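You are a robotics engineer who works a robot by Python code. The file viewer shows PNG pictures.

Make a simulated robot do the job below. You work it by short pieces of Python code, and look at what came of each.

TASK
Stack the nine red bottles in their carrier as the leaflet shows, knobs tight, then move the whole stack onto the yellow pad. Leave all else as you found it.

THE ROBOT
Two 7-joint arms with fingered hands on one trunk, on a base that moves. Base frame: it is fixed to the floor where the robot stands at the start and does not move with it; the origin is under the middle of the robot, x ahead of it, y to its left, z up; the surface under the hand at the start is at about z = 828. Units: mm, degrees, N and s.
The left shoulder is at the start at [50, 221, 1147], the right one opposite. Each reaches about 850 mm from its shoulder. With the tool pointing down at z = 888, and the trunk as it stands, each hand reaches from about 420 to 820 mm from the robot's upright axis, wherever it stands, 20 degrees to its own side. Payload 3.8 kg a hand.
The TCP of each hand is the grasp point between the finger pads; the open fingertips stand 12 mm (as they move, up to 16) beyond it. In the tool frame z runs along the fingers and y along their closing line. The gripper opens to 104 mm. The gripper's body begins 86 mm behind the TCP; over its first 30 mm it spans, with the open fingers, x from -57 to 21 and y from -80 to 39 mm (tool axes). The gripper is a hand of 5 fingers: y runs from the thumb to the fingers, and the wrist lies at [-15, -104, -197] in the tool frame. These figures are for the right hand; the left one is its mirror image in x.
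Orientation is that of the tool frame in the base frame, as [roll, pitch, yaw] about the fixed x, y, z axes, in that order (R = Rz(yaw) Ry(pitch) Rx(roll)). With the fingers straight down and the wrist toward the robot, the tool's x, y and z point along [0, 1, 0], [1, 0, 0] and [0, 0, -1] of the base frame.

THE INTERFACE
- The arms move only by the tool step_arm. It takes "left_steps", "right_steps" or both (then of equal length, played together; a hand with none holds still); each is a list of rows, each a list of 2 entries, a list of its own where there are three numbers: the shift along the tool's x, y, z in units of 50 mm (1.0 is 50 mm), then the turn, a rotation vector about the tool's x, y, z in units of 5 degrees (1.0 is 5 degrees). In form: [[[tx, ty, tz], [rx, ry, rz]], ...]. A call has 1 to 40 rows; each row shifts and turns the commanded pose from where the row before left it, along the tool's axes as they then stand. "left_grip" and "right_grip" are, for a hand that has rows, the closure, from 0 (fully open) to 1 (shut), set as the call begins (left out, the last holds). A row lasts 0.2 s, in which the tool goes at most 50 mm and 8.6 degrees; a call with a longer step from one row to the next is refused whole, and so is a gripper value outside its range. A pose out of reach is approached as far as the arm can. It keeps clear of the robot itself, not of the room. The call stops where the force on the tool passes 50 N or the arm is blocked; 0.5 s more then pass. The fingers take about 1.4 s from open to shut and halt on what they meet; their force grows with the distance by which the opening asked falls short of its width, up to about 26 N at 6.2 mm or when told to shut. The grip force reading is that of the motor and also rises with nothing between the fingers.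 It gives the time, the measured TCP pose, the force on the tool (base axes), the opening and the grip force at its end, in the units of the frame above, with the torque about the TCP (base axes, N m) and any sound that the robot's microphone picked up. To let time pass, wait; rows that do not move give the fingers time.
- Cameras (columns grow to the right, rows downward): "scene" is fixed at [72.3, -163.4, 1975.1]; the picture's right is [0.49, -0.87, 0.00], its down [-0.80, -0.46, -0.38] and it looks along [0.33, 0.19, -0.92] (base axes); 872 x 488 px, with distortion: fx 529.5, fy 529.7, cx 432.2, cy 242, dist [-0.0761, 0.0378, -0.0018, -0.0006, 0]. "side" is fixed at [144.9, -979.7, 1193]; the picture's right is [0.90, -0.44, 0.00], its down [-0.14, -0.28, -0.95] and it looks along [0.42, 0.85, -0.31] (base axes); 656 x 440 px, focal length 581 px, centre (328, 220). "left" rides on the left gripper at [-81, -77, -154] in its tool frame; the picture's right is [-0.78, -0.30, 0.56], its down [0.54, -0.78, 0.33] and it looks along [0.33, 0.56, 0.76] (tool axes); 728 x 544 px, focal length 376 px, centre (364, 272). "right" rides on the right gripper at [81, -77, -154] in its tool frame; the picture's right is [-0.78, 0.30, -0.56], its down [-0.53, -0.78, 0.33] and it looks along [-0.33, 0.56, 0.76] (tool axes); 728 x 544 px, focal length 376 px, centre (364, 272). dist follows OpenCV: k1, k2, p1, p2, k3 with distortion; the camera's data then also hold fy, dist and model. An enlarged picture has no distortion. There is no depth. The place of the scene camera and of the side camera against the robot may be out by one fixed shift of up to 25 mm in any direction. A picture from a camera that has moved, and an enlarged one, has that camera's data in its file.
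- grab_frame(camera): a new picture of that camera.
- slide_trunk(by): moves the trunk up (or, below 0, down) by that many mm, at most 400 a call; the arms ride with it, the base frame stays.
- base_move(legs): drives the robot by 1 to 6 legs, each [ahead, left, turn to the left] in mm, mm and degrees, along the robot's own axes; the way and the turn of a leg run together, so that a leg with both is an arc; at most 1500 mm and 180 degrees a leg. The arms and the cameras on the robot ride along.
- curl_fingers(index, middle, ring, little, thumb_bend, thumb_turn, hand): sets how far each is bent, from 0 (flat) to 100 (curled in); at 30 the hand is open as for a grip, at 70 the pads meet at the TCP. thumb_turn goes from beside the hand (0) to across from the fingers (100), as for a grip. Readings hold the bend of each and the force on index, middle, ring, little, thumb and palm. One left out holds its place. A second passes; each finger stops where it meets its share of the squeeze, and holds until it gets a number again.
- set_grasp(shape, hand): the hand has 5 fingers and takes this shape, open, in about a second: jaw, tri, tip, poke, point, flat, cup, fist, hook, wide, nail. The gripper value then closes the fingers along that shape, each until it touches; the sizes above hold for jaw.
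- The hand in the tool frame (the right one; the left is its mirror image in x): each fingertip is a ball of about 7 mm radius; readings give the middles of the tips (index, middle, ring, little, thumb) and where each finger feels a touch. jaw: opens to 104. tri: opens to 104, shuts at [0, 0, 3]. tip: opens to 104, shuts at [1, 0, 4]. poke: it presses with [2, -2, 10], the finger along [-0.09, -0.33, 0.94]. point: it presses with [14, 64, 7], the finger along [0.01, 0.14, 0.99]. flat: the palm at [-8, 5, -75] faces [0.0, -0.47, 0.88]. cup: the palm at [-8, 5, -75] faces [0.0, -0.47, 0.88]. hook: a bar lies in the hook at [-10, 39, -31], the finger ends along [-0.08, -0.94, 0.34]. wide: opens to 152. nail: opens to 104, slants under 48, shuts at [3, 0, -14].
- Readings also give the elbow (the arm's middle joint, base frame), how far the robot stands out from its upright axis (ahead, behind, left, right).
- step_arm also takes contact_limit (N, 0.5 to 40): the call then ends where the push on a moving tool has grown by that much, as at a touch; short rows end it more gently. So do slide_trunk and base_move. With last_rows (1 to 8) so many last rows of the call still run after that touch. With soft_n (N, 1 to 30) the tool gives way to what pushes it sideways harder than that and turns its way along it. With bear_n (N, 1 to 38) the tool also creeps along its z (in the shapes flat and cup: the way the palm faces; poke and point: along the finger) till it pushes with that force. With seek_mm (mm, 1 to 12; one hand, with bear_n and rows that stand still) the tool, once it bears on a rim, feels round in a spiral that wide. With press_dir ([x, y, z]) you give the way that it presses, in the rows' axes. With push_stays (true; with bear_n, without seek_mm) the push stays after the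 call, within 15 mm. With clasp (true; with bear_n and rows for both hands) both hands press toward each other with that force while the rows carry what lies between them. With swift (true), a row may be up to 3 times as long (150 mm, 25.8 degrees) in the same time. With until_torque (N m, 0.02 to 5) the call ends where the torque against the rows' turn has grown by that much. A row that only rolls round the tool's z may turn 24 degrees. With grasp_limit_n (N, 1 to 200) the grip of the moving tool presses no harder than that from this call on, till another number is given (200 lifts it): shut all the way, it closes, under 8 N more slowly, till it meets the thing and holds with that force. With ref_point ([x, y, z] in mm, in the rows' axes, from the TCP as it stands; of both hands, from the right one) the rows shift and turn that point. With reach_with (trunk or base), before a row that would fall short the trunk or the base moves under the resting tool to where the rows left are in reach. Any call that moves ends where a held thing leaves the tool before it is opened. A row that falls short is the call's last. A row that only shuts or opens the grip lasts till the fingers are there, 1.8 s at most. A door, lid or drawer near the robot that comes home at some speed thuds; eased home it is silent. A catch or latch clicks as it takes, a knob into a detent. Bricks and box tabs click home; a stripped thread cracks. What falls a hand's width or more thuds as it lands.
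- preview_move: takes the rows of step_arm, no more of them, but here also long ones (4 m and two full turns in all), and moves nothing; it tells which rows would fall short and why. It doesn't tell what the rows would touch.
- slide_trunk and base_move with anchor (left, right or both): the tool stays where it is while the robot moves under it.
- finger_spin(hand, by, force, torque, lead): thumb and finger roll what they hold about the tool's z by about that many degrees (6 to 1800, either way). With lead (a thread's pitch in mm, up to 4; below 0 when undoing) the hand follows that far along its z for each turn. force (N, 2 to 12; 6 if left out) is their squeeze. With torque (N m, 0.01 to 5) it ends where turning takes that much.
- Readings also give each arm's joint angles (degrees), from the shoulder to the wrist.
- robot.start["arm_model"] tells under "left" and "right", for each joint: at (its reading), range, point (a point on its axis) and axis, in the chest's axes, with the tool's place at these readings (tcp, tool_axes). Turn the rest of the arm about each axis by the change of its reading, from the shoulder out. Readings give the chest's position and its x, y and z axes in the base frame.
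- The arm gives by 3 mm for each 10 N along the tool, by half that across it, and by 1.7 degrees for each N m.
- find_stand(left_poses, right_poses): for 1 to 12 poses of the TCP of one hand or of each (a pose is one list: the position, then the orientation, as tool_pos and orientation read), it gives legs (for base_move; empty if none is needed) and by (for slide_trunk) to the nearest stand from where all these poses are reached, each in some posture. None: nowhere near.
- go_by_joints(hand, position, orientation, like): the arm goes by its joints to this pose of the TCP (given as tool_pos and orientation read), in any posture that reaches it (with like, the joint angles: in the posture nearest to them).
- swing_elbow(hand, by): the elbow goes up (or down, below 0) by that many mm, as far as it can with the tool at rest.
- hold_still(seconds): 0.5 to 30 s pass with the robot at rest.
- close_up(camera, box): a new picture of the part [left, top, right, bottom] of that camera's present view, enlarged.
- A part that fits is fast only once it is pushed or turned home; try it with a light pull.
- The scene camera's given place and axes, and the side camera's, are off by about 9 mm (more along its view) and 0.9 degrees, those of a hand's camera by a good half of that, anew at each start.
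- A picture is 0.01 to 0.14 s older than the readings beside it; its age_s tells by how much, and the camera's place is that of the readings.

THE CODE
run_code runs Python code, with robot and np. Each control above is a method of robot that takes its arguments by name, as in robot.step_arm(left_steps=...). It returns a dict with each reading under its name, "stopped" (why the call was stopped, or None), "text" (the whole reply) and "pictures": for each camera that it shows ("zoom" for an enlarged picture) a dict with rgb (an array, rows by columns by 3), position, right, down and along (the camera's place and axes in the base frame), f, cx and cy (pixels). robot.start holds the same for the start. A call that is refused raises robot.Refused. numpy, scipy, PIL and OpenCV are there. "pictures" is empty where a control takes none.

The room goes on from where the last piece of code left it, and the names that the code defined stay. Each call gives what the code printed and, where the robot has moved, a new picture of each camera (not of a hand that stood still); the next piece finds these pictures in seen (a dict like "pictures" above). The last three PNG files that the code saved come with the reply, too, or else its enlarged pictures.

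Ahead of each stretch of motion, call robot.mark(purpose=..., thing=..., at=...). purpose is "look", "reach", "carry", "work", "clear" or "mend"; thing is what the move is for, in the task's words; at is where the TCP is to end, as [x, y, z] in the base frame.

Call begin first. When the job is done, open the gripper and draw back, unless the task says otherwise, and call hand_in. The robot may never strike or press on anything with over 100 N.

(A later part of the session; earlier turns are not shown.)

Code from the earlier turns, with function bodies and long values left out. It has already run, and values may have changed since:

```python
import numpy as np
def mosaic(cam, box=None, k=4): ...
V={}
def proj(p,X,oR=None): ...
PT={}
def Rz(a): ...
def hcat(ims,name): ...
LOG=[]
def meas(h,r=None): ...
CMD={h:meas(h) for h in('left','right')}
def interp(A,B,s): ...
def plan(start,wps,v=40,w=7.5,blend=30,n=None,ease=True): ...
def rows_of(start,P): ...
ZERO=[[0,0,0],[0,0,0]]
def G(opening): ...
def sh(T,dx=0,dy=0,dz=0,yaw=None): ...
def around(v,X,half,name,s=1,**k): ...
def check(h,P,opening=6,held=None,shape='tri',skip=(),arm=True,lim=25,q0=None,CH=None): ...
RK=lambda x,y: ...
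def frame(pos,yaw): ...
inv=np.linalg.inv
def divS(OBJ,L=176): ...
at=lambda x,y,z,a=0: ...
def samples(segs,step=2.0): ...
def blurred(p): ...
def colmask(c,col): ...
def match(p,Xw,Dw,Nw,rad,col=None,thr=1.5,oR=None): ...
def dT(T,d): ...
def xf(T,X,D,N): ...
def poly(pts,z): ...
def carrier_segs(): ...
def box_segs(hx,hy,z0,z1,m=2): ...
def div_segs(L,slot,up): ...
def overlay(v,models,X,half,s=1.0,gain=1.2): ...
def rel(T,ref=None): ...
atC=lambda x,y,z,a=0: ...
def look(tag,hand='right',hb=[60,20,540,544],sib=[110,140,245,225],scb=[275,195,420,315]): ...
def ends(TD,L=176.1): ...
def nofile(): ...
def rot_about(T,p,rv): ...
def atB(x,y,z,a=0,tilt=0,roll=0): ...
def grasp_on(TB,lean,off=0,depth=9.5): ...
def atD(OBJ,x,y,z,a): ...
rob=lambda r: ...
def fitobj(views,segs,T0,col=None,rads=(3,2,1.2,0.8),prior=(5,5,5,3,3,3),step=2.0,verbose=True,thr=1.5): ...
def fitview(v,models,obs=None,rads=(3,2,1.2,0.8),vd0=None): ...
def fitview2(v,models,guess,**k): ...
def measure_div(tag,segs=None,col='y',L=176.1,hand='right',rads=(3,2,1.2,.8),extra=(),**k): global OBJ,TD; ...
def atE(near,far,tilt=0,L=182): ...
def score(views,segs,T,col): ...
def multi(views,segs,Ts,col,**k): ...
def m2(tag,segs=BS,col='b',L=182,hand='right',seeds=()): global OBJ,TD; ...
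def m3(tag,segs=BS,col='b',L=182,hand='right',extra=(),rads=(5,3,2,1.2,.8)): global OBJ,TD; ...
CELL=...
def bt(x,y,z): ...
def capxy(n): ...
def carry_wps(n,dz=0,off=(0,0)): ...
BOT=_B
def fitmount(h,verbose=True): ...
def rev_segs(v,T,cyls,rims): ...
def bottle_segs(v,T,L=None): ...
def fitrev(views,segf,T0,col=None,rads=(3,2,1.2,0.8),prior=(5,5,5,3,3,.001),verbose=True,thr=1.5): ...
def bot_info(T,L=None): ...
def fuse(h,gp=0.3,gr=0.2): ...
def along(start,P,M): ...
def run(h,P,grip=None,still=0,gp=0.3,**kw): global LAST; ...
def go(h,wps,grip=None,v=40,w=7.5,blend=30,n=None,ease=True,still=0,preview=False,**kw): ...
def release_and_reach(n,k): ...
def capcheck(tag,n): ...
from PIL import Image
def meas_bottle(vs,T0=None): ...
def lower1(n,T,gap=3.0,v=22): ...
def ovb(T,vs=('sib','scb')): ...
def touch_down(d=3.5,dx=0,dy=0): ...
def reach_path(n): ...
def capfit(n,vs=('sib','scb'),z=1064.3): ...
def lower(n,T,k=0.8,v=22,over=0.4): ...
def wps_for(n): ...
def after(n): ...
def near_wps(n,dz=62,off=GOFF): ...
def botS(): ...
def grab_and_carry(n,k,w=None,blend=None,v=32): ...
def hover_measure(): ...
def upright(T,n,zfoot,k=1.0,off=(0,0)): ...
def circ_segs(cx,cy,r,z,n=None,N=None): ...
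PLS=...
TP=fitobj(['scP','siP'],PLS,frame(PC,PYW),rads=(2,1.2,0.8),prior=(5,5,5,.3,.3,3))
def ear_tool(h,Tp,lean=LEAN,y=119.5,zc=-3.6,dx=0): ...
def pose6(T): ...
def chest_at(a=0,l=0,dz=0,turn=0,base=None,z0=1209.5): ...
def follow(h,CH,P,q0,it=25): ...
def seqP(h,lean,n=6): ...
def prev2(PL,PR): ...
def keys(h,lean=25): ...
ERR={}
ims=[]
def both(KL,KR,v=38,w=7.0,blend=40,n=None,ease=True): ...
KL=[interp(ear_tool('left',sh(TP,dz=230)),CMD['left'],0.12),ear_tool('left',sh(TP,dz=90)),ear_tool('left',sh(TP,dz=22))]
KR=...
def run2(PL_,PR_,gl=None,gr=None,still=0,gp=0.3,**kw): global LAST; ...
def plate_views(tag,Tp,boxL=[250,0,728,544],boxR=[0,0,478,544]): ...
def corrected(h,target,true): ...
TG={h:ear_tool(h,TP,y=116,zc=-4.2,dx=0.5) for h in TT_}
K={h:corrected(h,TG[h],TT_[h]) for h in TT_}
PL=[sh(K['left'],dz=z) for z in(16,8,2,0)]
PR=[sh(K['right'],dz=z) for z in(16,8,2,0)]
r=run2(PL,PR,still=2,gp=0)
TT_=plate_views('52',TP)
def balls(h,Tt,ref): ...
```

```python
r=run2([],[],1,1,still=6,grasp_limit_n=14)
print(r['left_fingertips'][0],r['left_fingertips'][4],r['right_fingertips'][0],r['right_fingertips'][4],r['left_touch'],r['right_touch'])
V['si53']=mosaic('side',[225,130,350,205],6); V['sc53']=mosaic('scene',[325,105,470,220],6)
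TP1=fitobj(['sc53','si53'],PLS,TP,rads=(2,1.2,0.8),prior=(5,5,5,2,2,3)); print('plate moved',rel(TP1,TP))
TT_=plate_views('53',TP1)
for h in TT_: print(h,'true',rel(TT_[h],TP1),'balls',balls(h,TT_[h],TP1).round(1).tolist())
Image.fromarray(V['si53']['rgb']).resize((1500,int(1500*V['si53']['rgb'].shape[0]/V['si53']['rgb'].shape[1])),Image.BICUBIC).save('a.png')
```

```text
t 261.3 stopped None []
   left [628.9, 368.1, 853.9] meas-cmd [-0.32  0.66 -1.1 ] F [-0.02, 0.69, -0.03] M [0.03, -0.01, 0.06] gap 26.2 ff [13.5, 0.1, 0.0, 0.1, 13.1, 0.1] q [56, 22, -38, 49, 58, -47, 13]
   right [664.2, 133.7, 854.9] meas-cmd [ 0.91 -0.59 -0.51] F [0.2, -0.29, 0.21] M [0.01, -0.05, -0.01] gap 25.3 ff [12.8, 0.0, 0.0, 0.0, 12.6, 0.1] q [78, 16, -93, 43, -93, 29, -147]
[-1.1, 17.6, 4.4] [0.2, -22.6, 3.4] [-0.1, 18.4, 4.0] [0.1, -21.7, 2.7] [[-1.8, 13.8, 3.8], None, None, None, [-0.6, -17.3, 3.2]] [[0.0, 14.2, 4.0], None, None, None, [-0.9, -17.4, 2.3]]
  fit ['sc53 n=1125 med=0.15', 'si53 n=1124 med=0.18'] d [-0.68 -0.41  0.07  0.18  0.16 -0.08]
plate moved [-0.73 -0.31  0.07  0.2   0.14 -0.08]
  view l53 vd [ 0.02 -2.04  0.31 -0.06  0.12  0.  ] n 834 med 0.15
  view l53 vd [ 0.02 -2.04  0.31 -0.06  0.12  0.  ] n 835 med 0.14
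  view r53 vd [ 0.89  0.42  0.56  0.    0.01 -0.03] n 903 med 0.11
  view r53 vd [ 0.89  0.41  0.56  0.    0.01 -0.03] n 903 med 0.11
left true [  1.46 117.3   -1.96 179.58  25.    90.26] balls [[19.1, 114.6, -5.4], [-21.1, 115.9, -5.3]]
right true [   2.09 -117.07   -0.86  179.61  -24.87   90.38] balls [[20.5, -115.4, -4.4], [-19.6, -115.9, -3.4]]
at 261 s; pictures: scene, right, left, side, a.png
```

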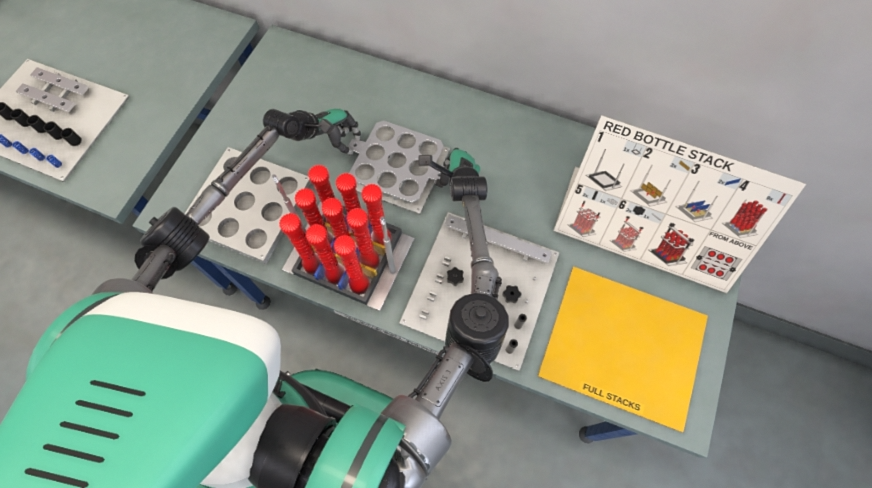

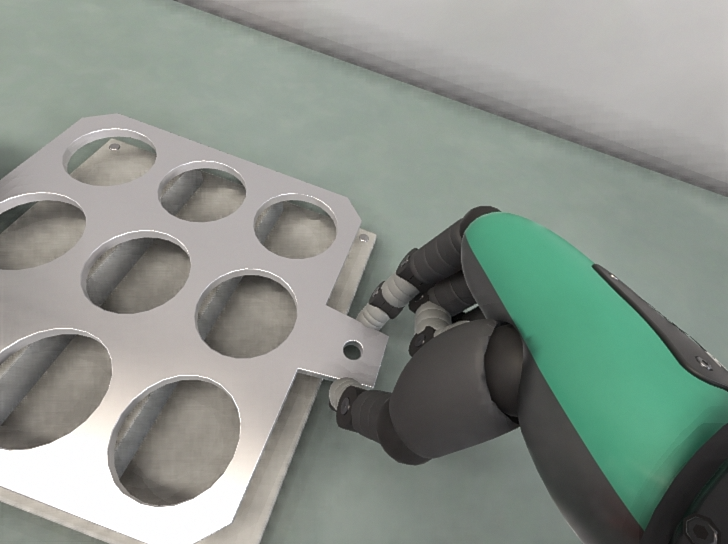

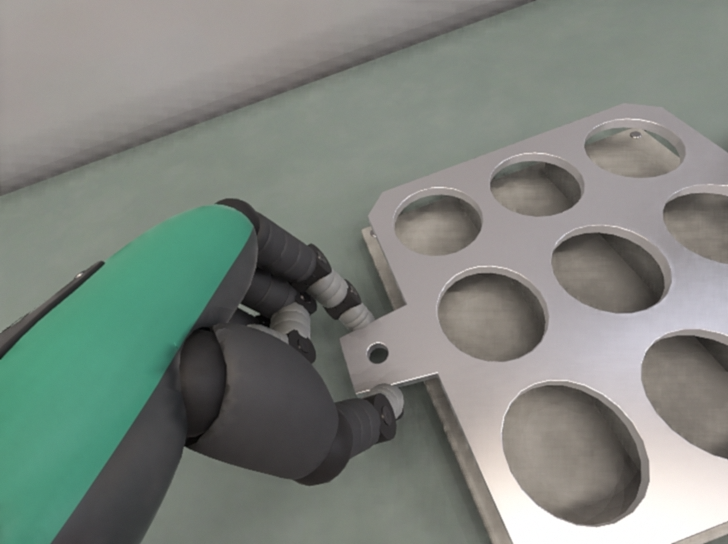

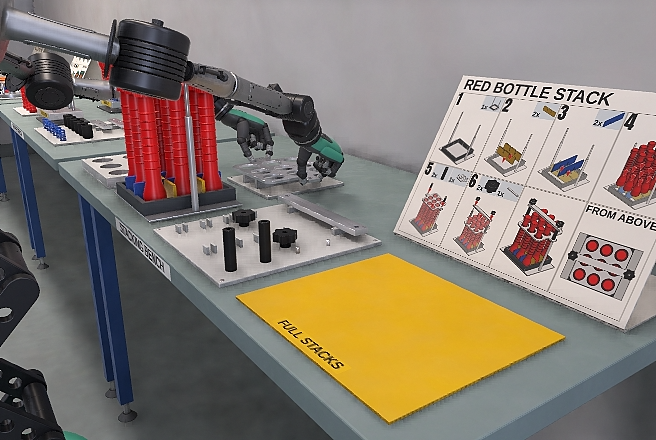

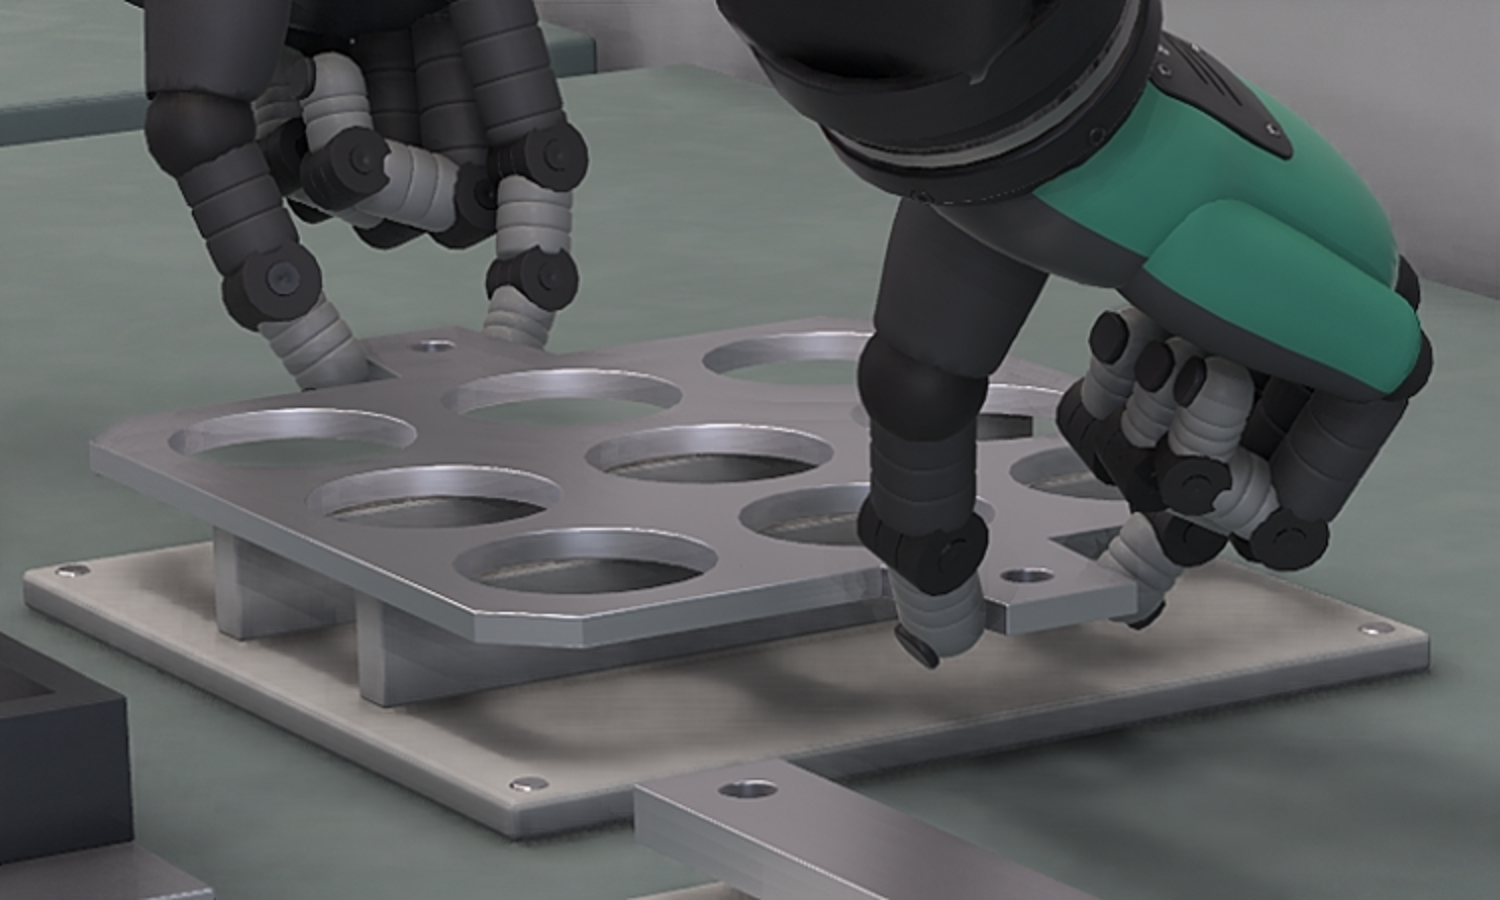

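```python
PCMD=TP1.copy(); OFF={h:inv(PCMD)@CMD[h] for h in('left','right')}
def pmove(keys,v=30,w=3,blend=40,n=None,ease=True,P=None,preview=False,still=2,**kw):
    global PCMD
    P=plan(PCMD,keys,v,w,blend,n,ease) if P is None else P
    PL=[T@OFF['left'] for T in P]; PR=[T@OFF['right'] for T in P]
    if preview: print(len(P),prev2(PL,PR).split('\n')[0]); return P
    r=run2(PL,PR,still=still,gp=0,**kw)
    if r['stopped']:
        A=[CMD[h]@inv(OFF[h]) for h in('left','right')]; PCMD=interp(A[0],A[1],0.5)
        for h in('left','right'): OFF[h]=inv(PCMD)@CMD[h]
    else: PCMD=P[-1].copy()
    return r
RODM=(PT['rodL']+PT['rodR'])/2; dv=PT['rodL']-PT['rodR']; RYAW=np.degrees(np.arctan2(-dv[0],dv[1])); print(RODM,RYAW,np.linalg.norm(dv))
SEAT=frame([RODM[0],RODM[1],1016],RYAW)
robot.mark(purpose="carry",thing="hole plate",at=list((SEAT@OFF['left'])[:3,3]))
r=pmove(None,P=[sh(PCMD,dz=z) for z in(3,10,20,28)],still=2)
V['si54']=mosaic('side',[225,120,350,195],6); V['sc54']=mosaic('scene',[325,100,470,215],6)
TP2=fitobj(['sc54','si54'],PLS,PCMD,rads=(3,2,1.2,0.8),prior=(5,5,5,2,2,3)); print('plate vs cmd',rel(TP2,PCMD))
TT_=plate_views('54',TP2)
for h in TT_: print(h,'true',rel(TT_[h],TP2),'balls',balls(h,TT_[h],TP2).round(1).tolist())
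Image.fromarray(V['si54']['rgb']).resize((1100,int(1100*V['si54']['rgb'].shape[0]/V['si54']['rgb'].shape[1])),Image.BICUBIC).save('a.png')
```

```text
[ 387.24  222.99 1106.26] 7.178955046844653 225.94606412472285
 t 263.4 stopped None []
   left [629.1, 366.9, 883.0] meas-cmd [-0.12 -0.54 -0.  ] F [-0.33, 0.83, -1.84] M [0.01, 0.0, 0.05] gap 26.2 ff [13.2, 0.0, 0.0, 0.1, 13.0, 0.0] q [57, 24, -38, 53, 57, -51, 16]
   right [663.5, 134.0, 883.8] meas-cmd [ 0.21 -0.29  0.39] F [-0.06, -1.12, -1.22] M [0.0, 0.0, -0.04] gap 25.0 ff [12.6, 0.0, 0.0, 0.0, 12.4, 0.0] q [81, 19, -94, 49, -95, 32, -142]
  fit ['sc54 n=1197 med=0.17', 'si54 n=1145 med=0.15'] d [-0.2  -0.12  0.56  0.03  0.2  -0.12]
plate vs cmd [-0.22 -0.09  0.56  0.06  0.2  -0.12]
  view l54 vd [ 0.27 -1.38 -0.21 -0.03  0.12  0.01] n 838 med 0.13
  view l54 vd [ 0.26 -1.38 -0.22 -0.03  0.12  0.01] n 836 med 0.14
  view r54 vd [ 0.27 -0.22  1.01  0.01  0.03 -0.01] n 899 med 0.13
  view r54 vd [ 0.27 -0.22  1.01  0.01  0.03 -0.01] n 900 med 0.13
left true [  1.46 117.46  -1.82 179.41  25.05  90.3 ] balls [[19.1, 114.8, -5.2], [-21.1, 116.0, -5.2]]
right true [   2.08 -117.06   -0.71  179.36  -24.88   90.58] balls [[20.5, -115.4, -4.2], [-19.6, -115.9, -3.3]]
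at 263 s; pictures: scene, right, left, side, a.png
```

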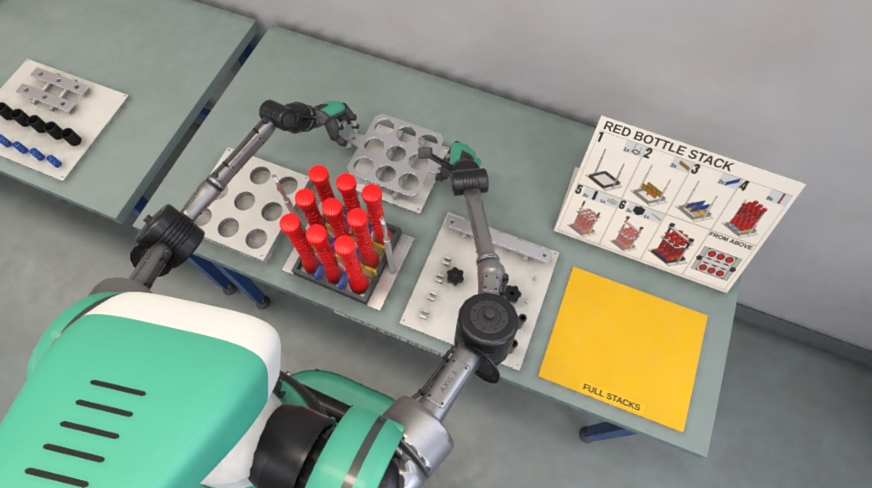

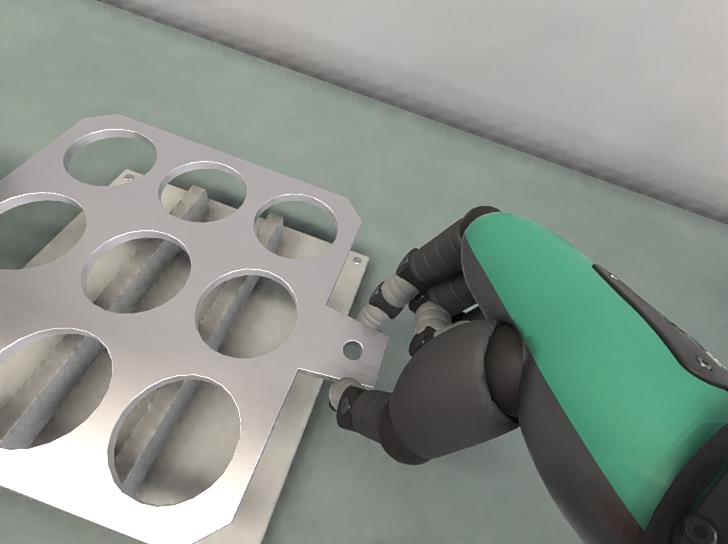

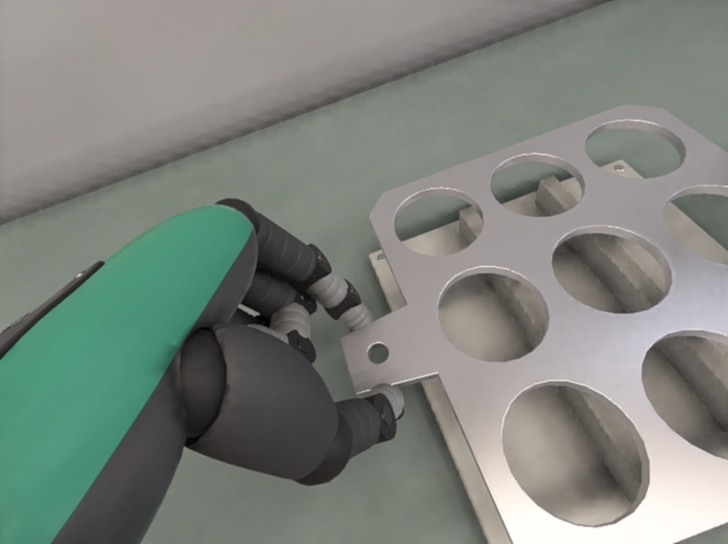

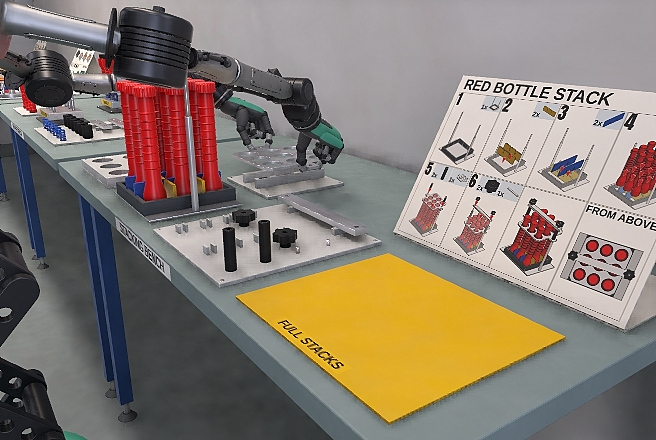

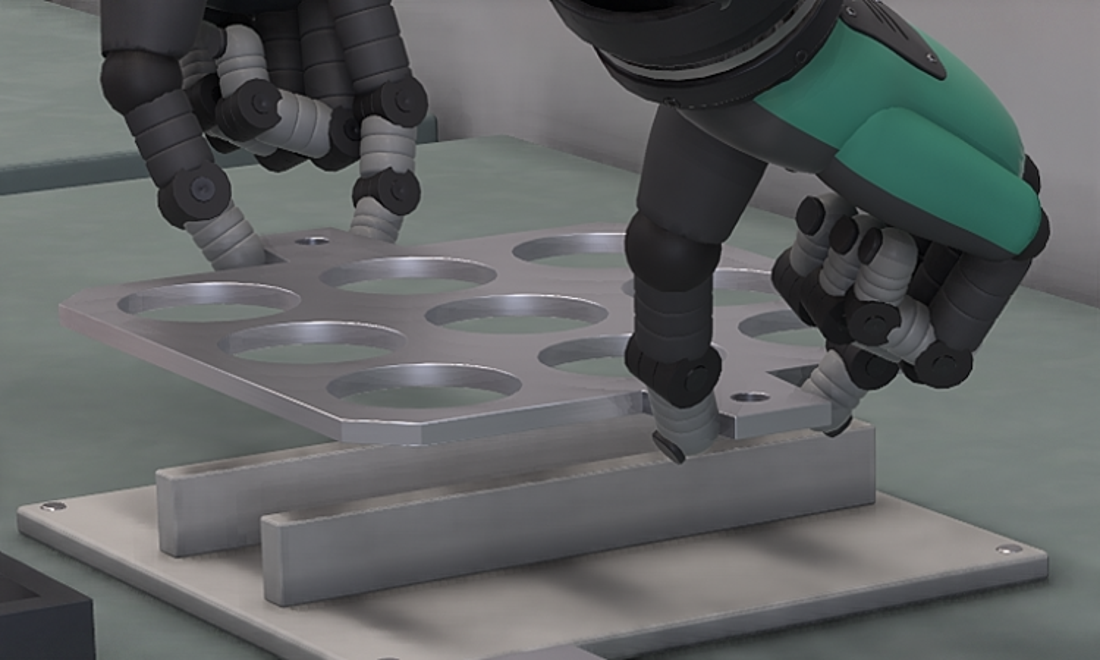

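```python
K1=sh(PCMD,dz=1142-PCMD[2,3]); K1[:3,3]+=0.10*(SEAT[:3,3]-PCMD[:3,3])*np.array([1,1,0])
keys_=[K1,sh(SEAT,dz=1142-1016),sh(SEAT,dz=1122-1016)]
P=pmove(keys_,v=26,blend=[70,14],preview=True)
for T_ in P: print(np.round(rel(T_,SEAT)[:3]+[0,0,1016]),end=' ')
plateS=[[x,y,-3,4] for x in(-93,0) for y in(-80,-58,-30,0,30,58,80)]
for h in('left','right'): check(h,[T@OFF[h] for T in P],26,shape='tip',lim=30,held=[list((inv(OFF[h])@[*p[:3],1])[:3])+[p[3]] for p in plateS])
```

```text
21 every row is in reach
[258.  -6. 895.] [255.  -6. 916.] [253.  -6. 941.] [251.  -6. 965.] [248.  -6. 990.] [ 246.   -6. 1015.] [ 243.   -6. 1040.] [ 241.   -6. 1065.] [ 237.   -6. 1089.] [ 227.   -5. 1112.] [ 210.   -5. 1130.] [ 187.   -4. 1139.] [ 163.   -4. 1142.] [ 138.   -3. 1142.] [ 113.   -3. 1142.] [  88.   -2. 1142.] [  63.   -2. 1142.] [  38.   -1. 1142.] [  13.   -0. 1142.] [   0.    0. 1131.] [   0.    0. 1122.]   check left rows 21 joint margin 15 q_end [ 56.  76. -33. 129.  80. -69.  58.] [((10.6, 20.0), ('thumb', 'rodLup')), ((14.0, 20.0), ('fingers', 'rodLup')), ((27.6, 20.0), ('held', 'rodLup')), ((27.6, 20.0), ('held', 'rodRup'))]
  check right rows 21 joint margin 16 q_end [ 106.   56.  -85.  128. -108.   66.  -93.] [((10.1, 20.0), ('thumb', 'rodRup')), ((16.2, 20.0), ('fingers', 'rodRup')), ((27.6, 20.0), ('held', 'rodLup')), ((27.6, 20.0), ('held', 'rodRup'))]
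at 263 s; pictures: scene, side
```

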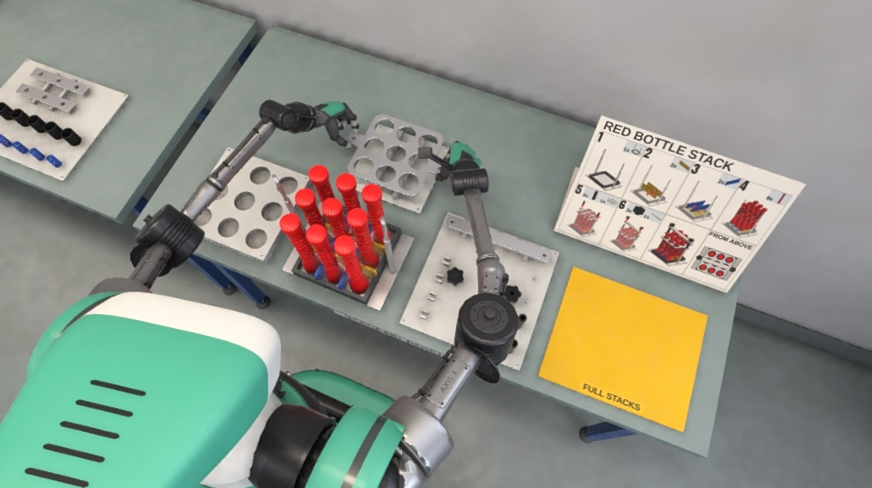

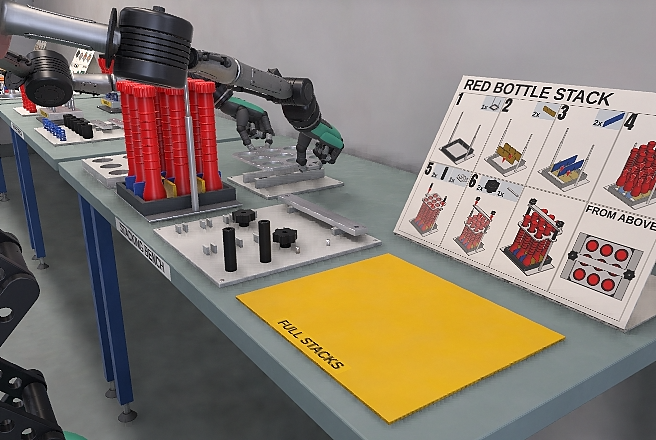

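```python
r=pmove(None,P=P,still=3)
V['si55']=mosaic('side',[105,25,245,125],6); V['sc55']=mosaic('scene',[255,130,410,285],6)
TP2=fitobj(['sc55','si55'],PLS,PCMD,rads=(3,2,1.2,0.8),prior=(5,5,5,2,2,3)); print('plate vs seat',rel(TP2,SEAT),'cmd',rel(PCMD,SEAT))
TT_=plate_views('55',TP2)
for h in TT_: print(h,'true',rel(TT_[h],TP2),'balls',balls(h,TT_[h],TP2).round(1).tolist())
hcat([overlay('sc55',[(PLS,TP2)],TP2[:3,3],(420,420),s=1.0),overlay('si55',[(PLS,TP2)],TP2[:3,3],(400,250),s=1.1)],'a.png')
```

```text
t 268.3 stopped None []
   left [373.5, 341.0, 1121.4] meas-cmd [-0.12 -0.48  1.71] F [-0.59, 2.21, -1.47] M [-0.01, 0.03, -0.01] gap 24.1 ff [12.7, 0.1, 0.1, 0.0, 12.8, 0.1] q [41, 63, -14, 129, 74, -81, 56]
   right [403.2, 107.4, 1121.8] meas-cmd [-1.05 -0.46  0.75] F [0.36, -2.35, -2.04] M [0.01, -0.01, -0.05] gap 24.6 ff [12.5, 0.0, 0.0, 0.1, 12.4, 0.0] q [110, 56, -90, 128, -107, 64, -93]
  fit ['sc55 n=1250 med=0.13', 'si55 n=1140 med=0.24'] d [-0.1   0.76 -0.18 -0.19  0.71 -0.38]
plate vs seat [ -0.     0.77 105.82  -0.1    0.73  -0.38] cmd [  0.   0. 106.   0.   0.  -0.]
  view l55 vd [ 0.04 -1.16 -0.74 -0.07  0.03 -0.02] n 849 med 0.15
  view l55 vd [ 0.04 -1.16 -0.75 -0.07  0.03 -0.02] n 849 med 0.16
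  view r55 vd [ 1.21 -0.09  0.56  0.08 -0.11 -0.1 ] n 909 med 0.13
  view r55 vd [ 1.21 -0.08  0.56  0.08 -0.11 -0.1 ] n 909 med 0.13
left true [  1.   117.27  -1.   178.83  24.82  89.93] balls [[20.0, 115.2, -4.5], [-19.8, 114.7, -3.8]]
right true [   1.98 -116.98   -0.46  178.9   -24.81   91.26] balls [[20.4, -115.1, -3.8], [-19.7, -116.1, -3.2]]
at 268 s; pictures: scene, right, left, side, a.png
```

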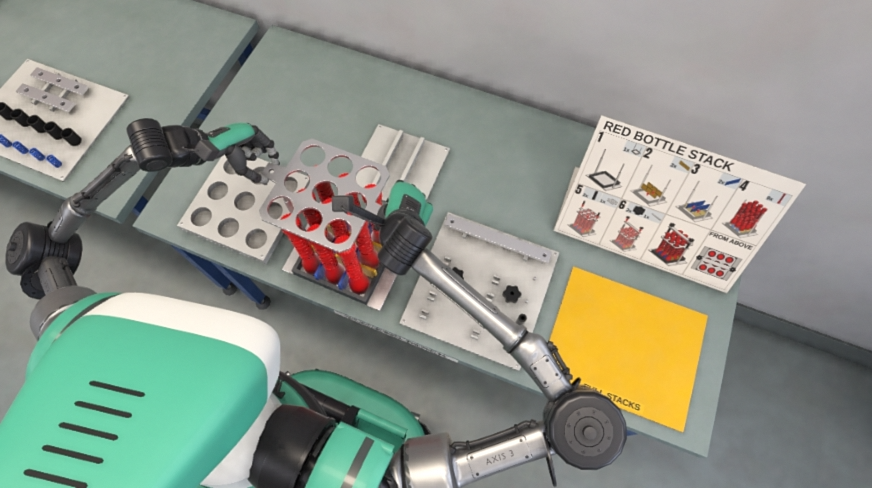

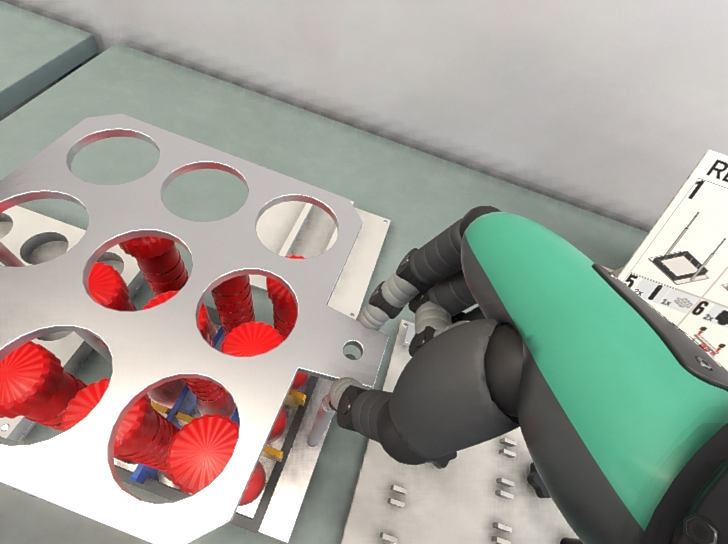

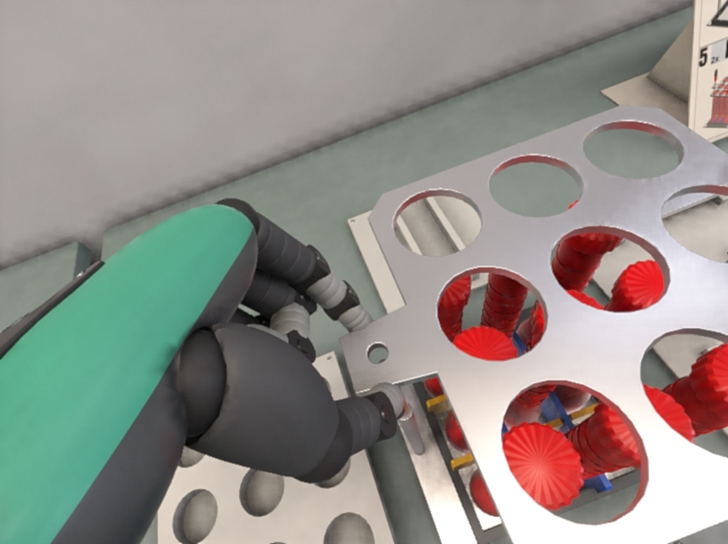

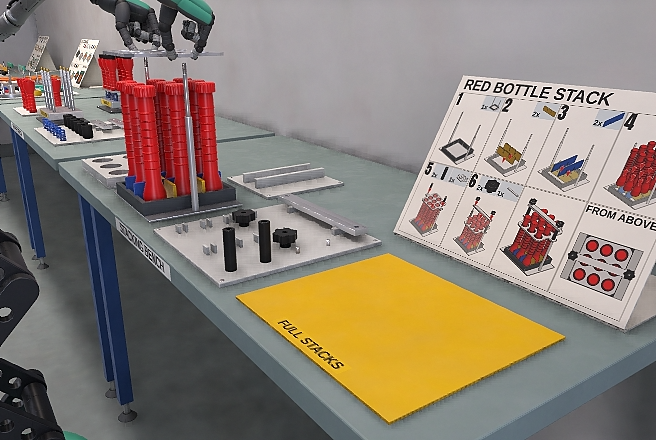

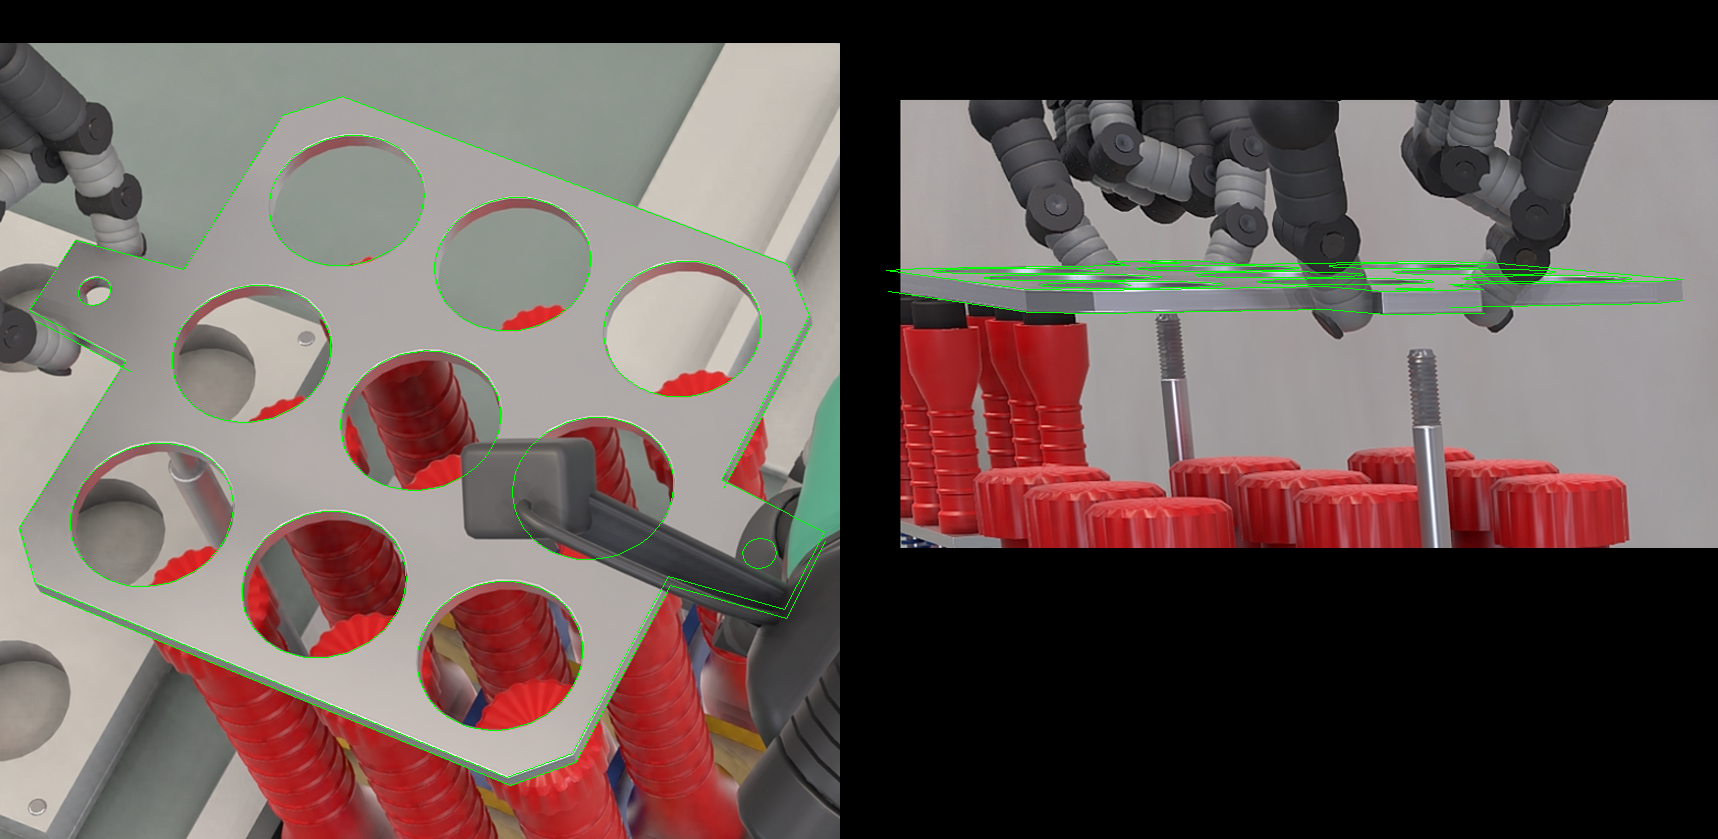

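```python
def pcorr(true,target,k=1.0):
    D=target@inv(true); 
    return interp(PCMD,D@PCMD,k) if k!=1 else D@PCMD
tg=sh(SEAT,dz=1114-1016); tg=tg@dT(np.eye(4),np.array([0,0,0,0,0.3,0]))
A=pcorr(TP2,tg)
r=pmove(None,P=[sh(A,dz=2.5),A],still=2)
def plate_meas(tag,guess,hand=True,sib=[105,25,245,125],scb=[255,130,410,285]):
    V['si'+tag]=mosaic('side',sib,6); V['sc'+tag]=mosaic('scene',scb,6)
    T=fitobj(['sc'+tag,'si'+tag],PLS,guess,rads=(2,1.2,0.8),prior=(5,5,5,2,2,3)); print('plate vs seat',rel(T,SEAT),'cmd',rel(PCMD,SEAT))
    for n,s in(('rodL',1),('rodR',-1)): print('  hole-rod',n,(inv(SEAT)@T@[0,s*112.9,0,1])[:3]-[0,s*112.97,0])
    return T
TP2=plate_meas('56',tg)
TT_=plate_views('56',TP2)
RODS=circ_segs(0,112.97,3.1,1106.3-1016,16)+circ_segs(0,-112.97,3.1,1106.3-1016,16)
ims=[]
for h,s in(('left',1),('right',-1)):
    q=proj(V[h[0]+'56'],(TP2@[0,s*113,0,1])[:3])/3
    vd=V[h[0]+'56']['vd']
    c0=[V[h[0]+'56']['cx']/3,V[h[0]+'56']['cy']/3]; q=q-c0+[364,272]
    V['z'+h[0]]=mosaic(h,[q[0]-40,q[1]-30,q[0]+40,q[1]+60],6); V['z'+h[0]]['vd']=vd
    X=(TP2@[0,s*113,0,1])[:3]
    ims+= [around('z'+h[0],X,130,None,s=2,step=0),overlay('z'+h[0],[(PLS,TP2),(RODS,SEAT)],X,130,s=2)]
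hcat(ims,'a.png')
around('si56',(SEAT@[0,0,95,1])[:3],(260,110),'b.png',s=2.5,step=0)
```

```text
t 269.2 stopped None []
   left [372.7, 341.2, 1112.5] meas-cmd [-0.26  0.57  0.41] F [-0.25, 1.18, -2.31] M [0.05, 0.03, 0.01] gap 24.1 ff [12.7, 0.1, 0.0, 0.0, 12.6, 0.0] q [39, 64, -13, 130, 72, -79, 56]
   right [404.0, 106.4, 1113.4] meas-cmd [-1.11 -0.81  0.36] F [0.38, -1.09, -1.51] M [-0.01, 0.03, -0.04] gap 24.6 ff [12.3, 0.0, 0.1, 0.0, 12.2, 0.1] q [109, 57, -91, 129, -108, 62, -93]
  fit ['sc56 n=1240 med=0.13', 'si56 n=1130 med=0.18'] d [ 0.63  0.29 -0.34  0.1  -0.07 -0.06]
plate vs seat [ 0.66  0.21 97.66  0.09  0.22 -0.06] cmd [ 0.01 -0.77 98.18  0.1  -0.43  0.37]
  hole-rod rodL [ 0.77  0.14 97.84]
  hole-rod rodR [ 0.54  0.28 97.48]
  view l56 vd [ 0.16  0.08 -0.13 -0.06 -0.01 -0.01] n 846 med 0.14
  view l56 vd [ 0.16  0.08 -0.13 -0.06 -0.01 -0.01] n 846 med 0.14
  view r56 vd [ 0.72 -0.39 -0.6   0.08 -0.09 -0.05] n 908 med 0.12
  view r56 vd [ 0.73 -0.39 -0.6   0.07 -0.08 -0.05] n 908 med 0.12
at 269 s; pictures: scene, right, left, side, b.png
```

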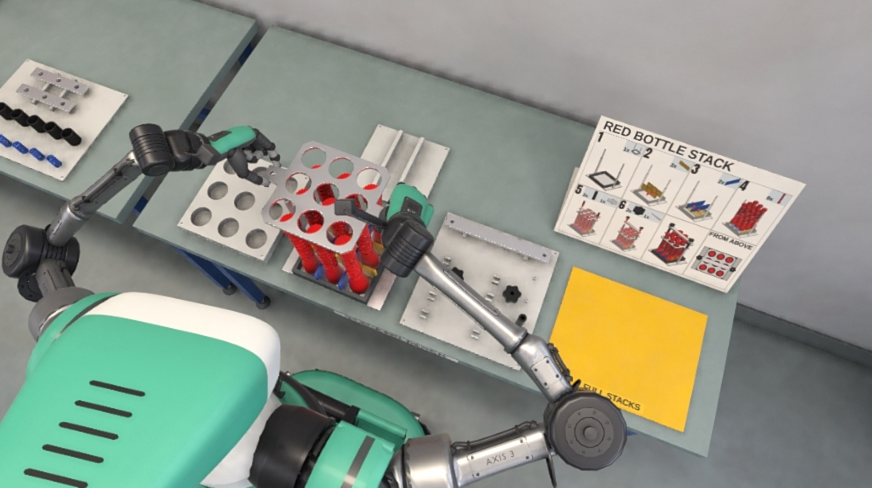

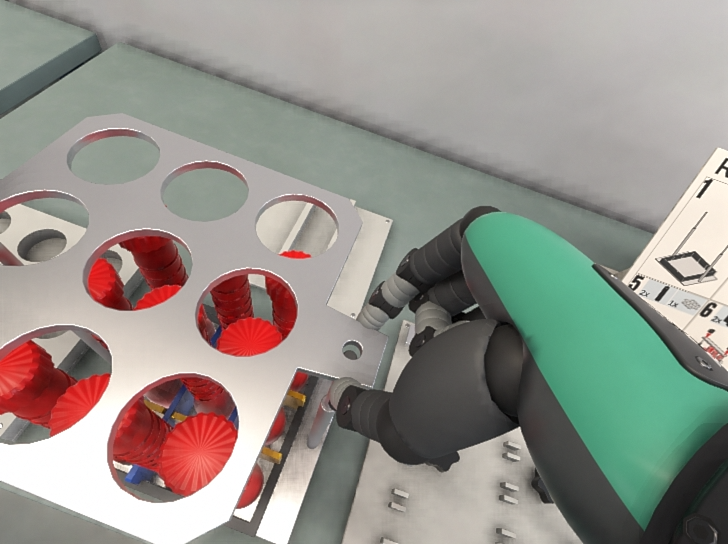

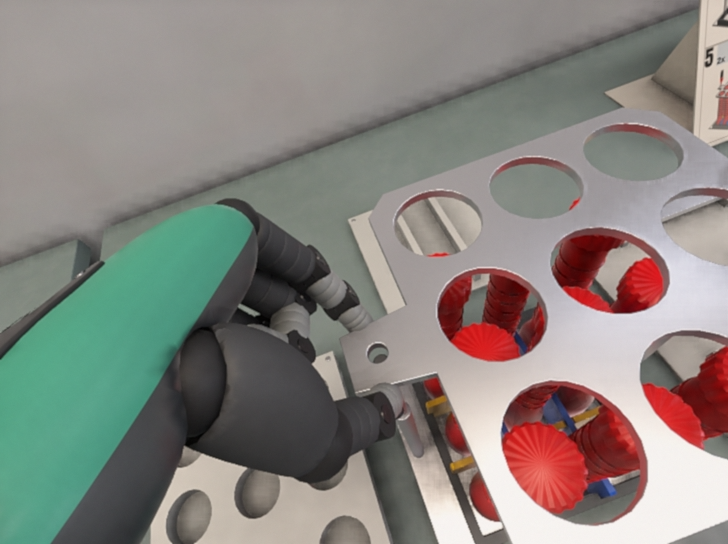

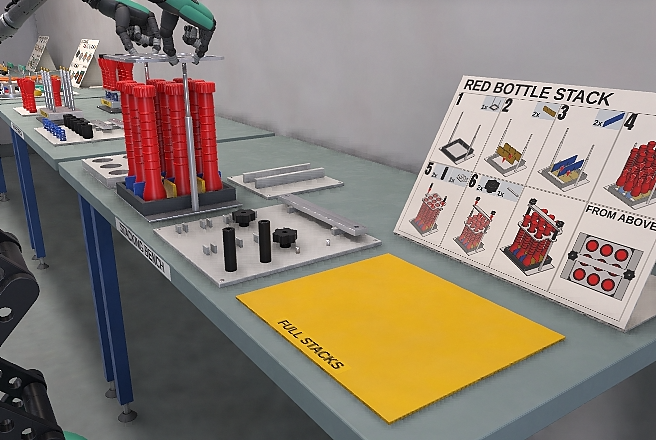

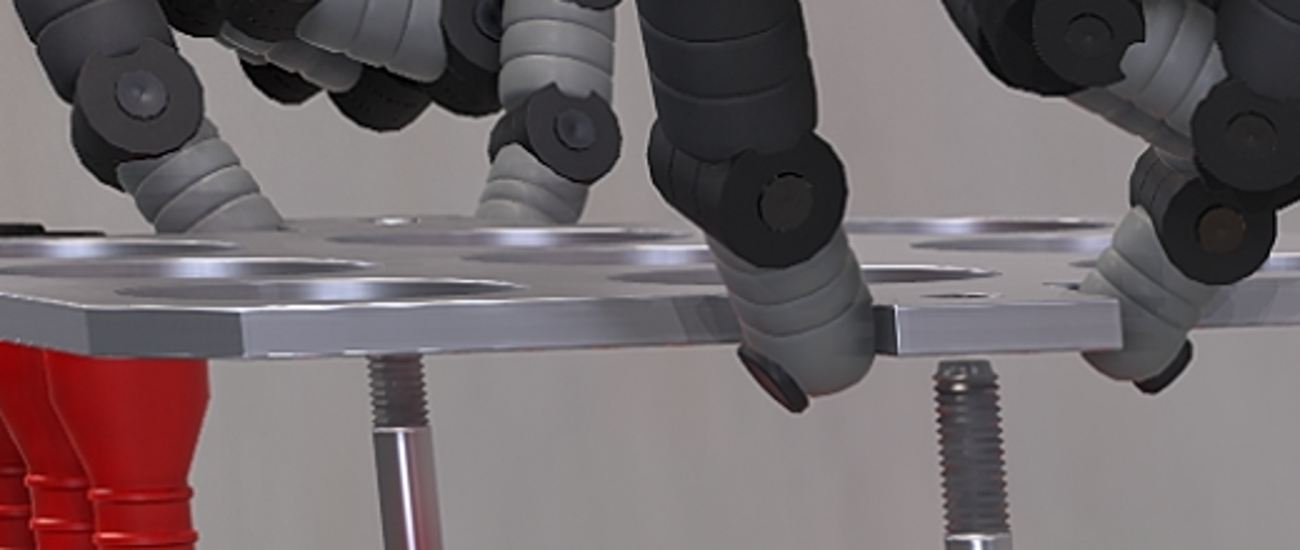

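```python
print([i.size for i in ims])
o=Image.new('RGB',(1040,1040))
for i,im in enumerate(ims): o.paste(im,(520*(i%2),520*(i//2)))
o.save('c.png')
```

```text
[(520, 520), (520, 520), (520, 520), (520, 520)]
at 269 s; pictures: c.png
```

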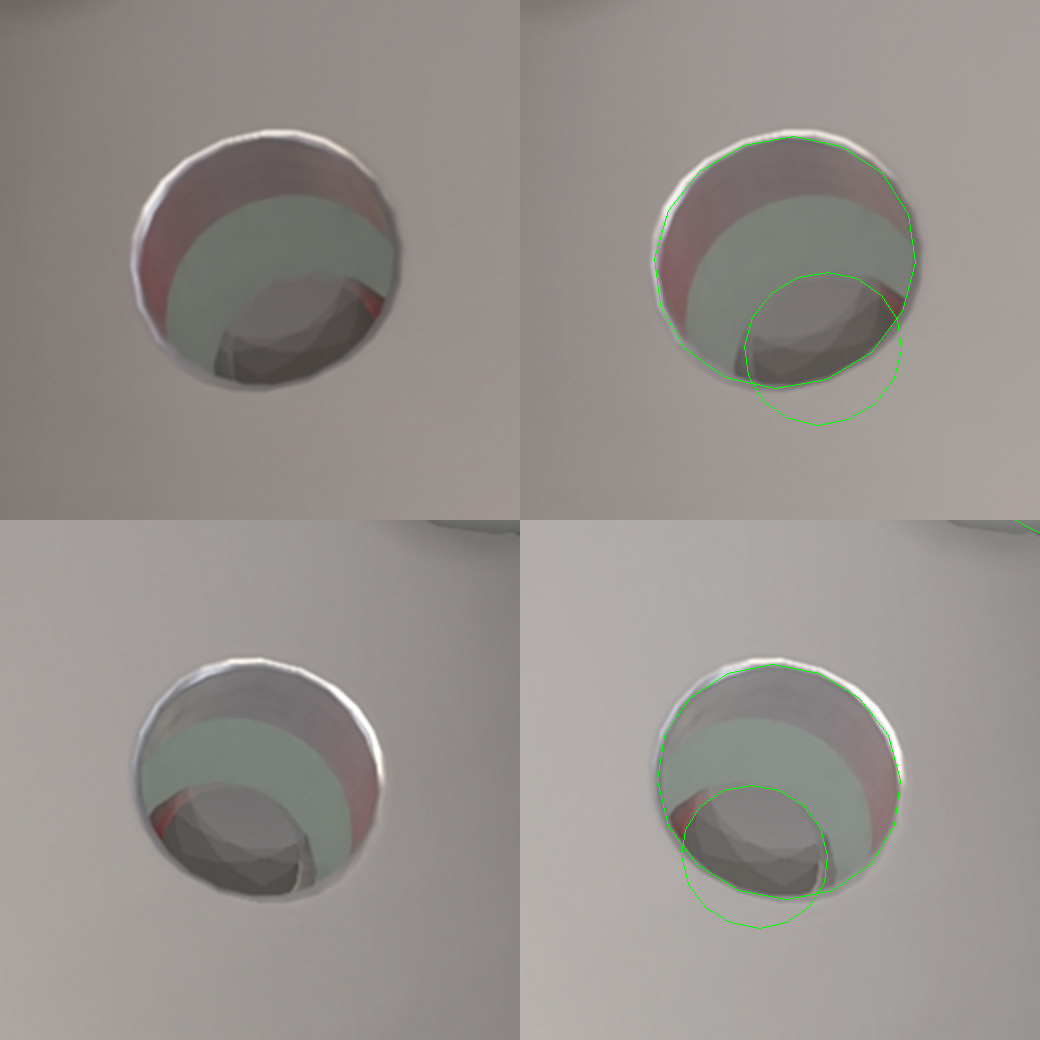

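```python
d=Rz(RYAW)@np.array([-0.8,-0.1,0])
A=sh(PCMD,*d)
P=[sh(A,dz=-z) for z in(0.8,3,6,10,15,20,25,30,35,39)]
r=pmove(None,P=P,still=2,contact_limit=4)
TP2=plate_meas('57',sh(TP2,d[0],d[1],PCMD[2,3]-A[2,3]),sib=[105,40,245,140])
hcat([overlay('sc57',[(PLS,TP2)],TP2[:3,3],(420,420),s=1.0),around('si57',TP2[:3,3],(400,250),None,s=1.1,step=0)],'a.png')
```

```text
t 271.8 stopped None []
   left [371.1, 340.4, 1074.0] meas-cmd [-1.11  0.06  0.91] F [-0.44, 1.18, -1.77] M [0.01, 0.0, 0.01] gap 23.9 ff [12.7, 0.1, 0.1, 0.0, 12.7, 0.0] q [30, 66, -12, 132, 69, -73, 56]
   right [404.6, 106.9, 1074.6] meas-cmd [ 0.24 -0.01  0.56] F [-0.27, -0.84, -1.45] M [-0.02, 0.01, -0.04] gap 24.6 ff [12.3, 0.1, 0.1, 0.1, 12.3, 0.1] q [107, 58, -95, 130, -115, 59, -90]
  fit ['sc57 n=1217 med=0.13', 'si57 n=1111 med=0.14'] d [-0.33 -0.37  0.2  -0.18  0.04  0.2 ]
plate vs seat [-0.5  -0.32 58.85 -0.08  0.29  0.14] cmd [-0.78 -0.97 59.18  0.1  -0.43  0.37]
  hole-rod rodL [-0.77 -0.39 58.7 ]
  hole-rod rodR [-0.22 -0.24 59.01]
at 272 s; pictures: scene, right, left, side, a.png
```

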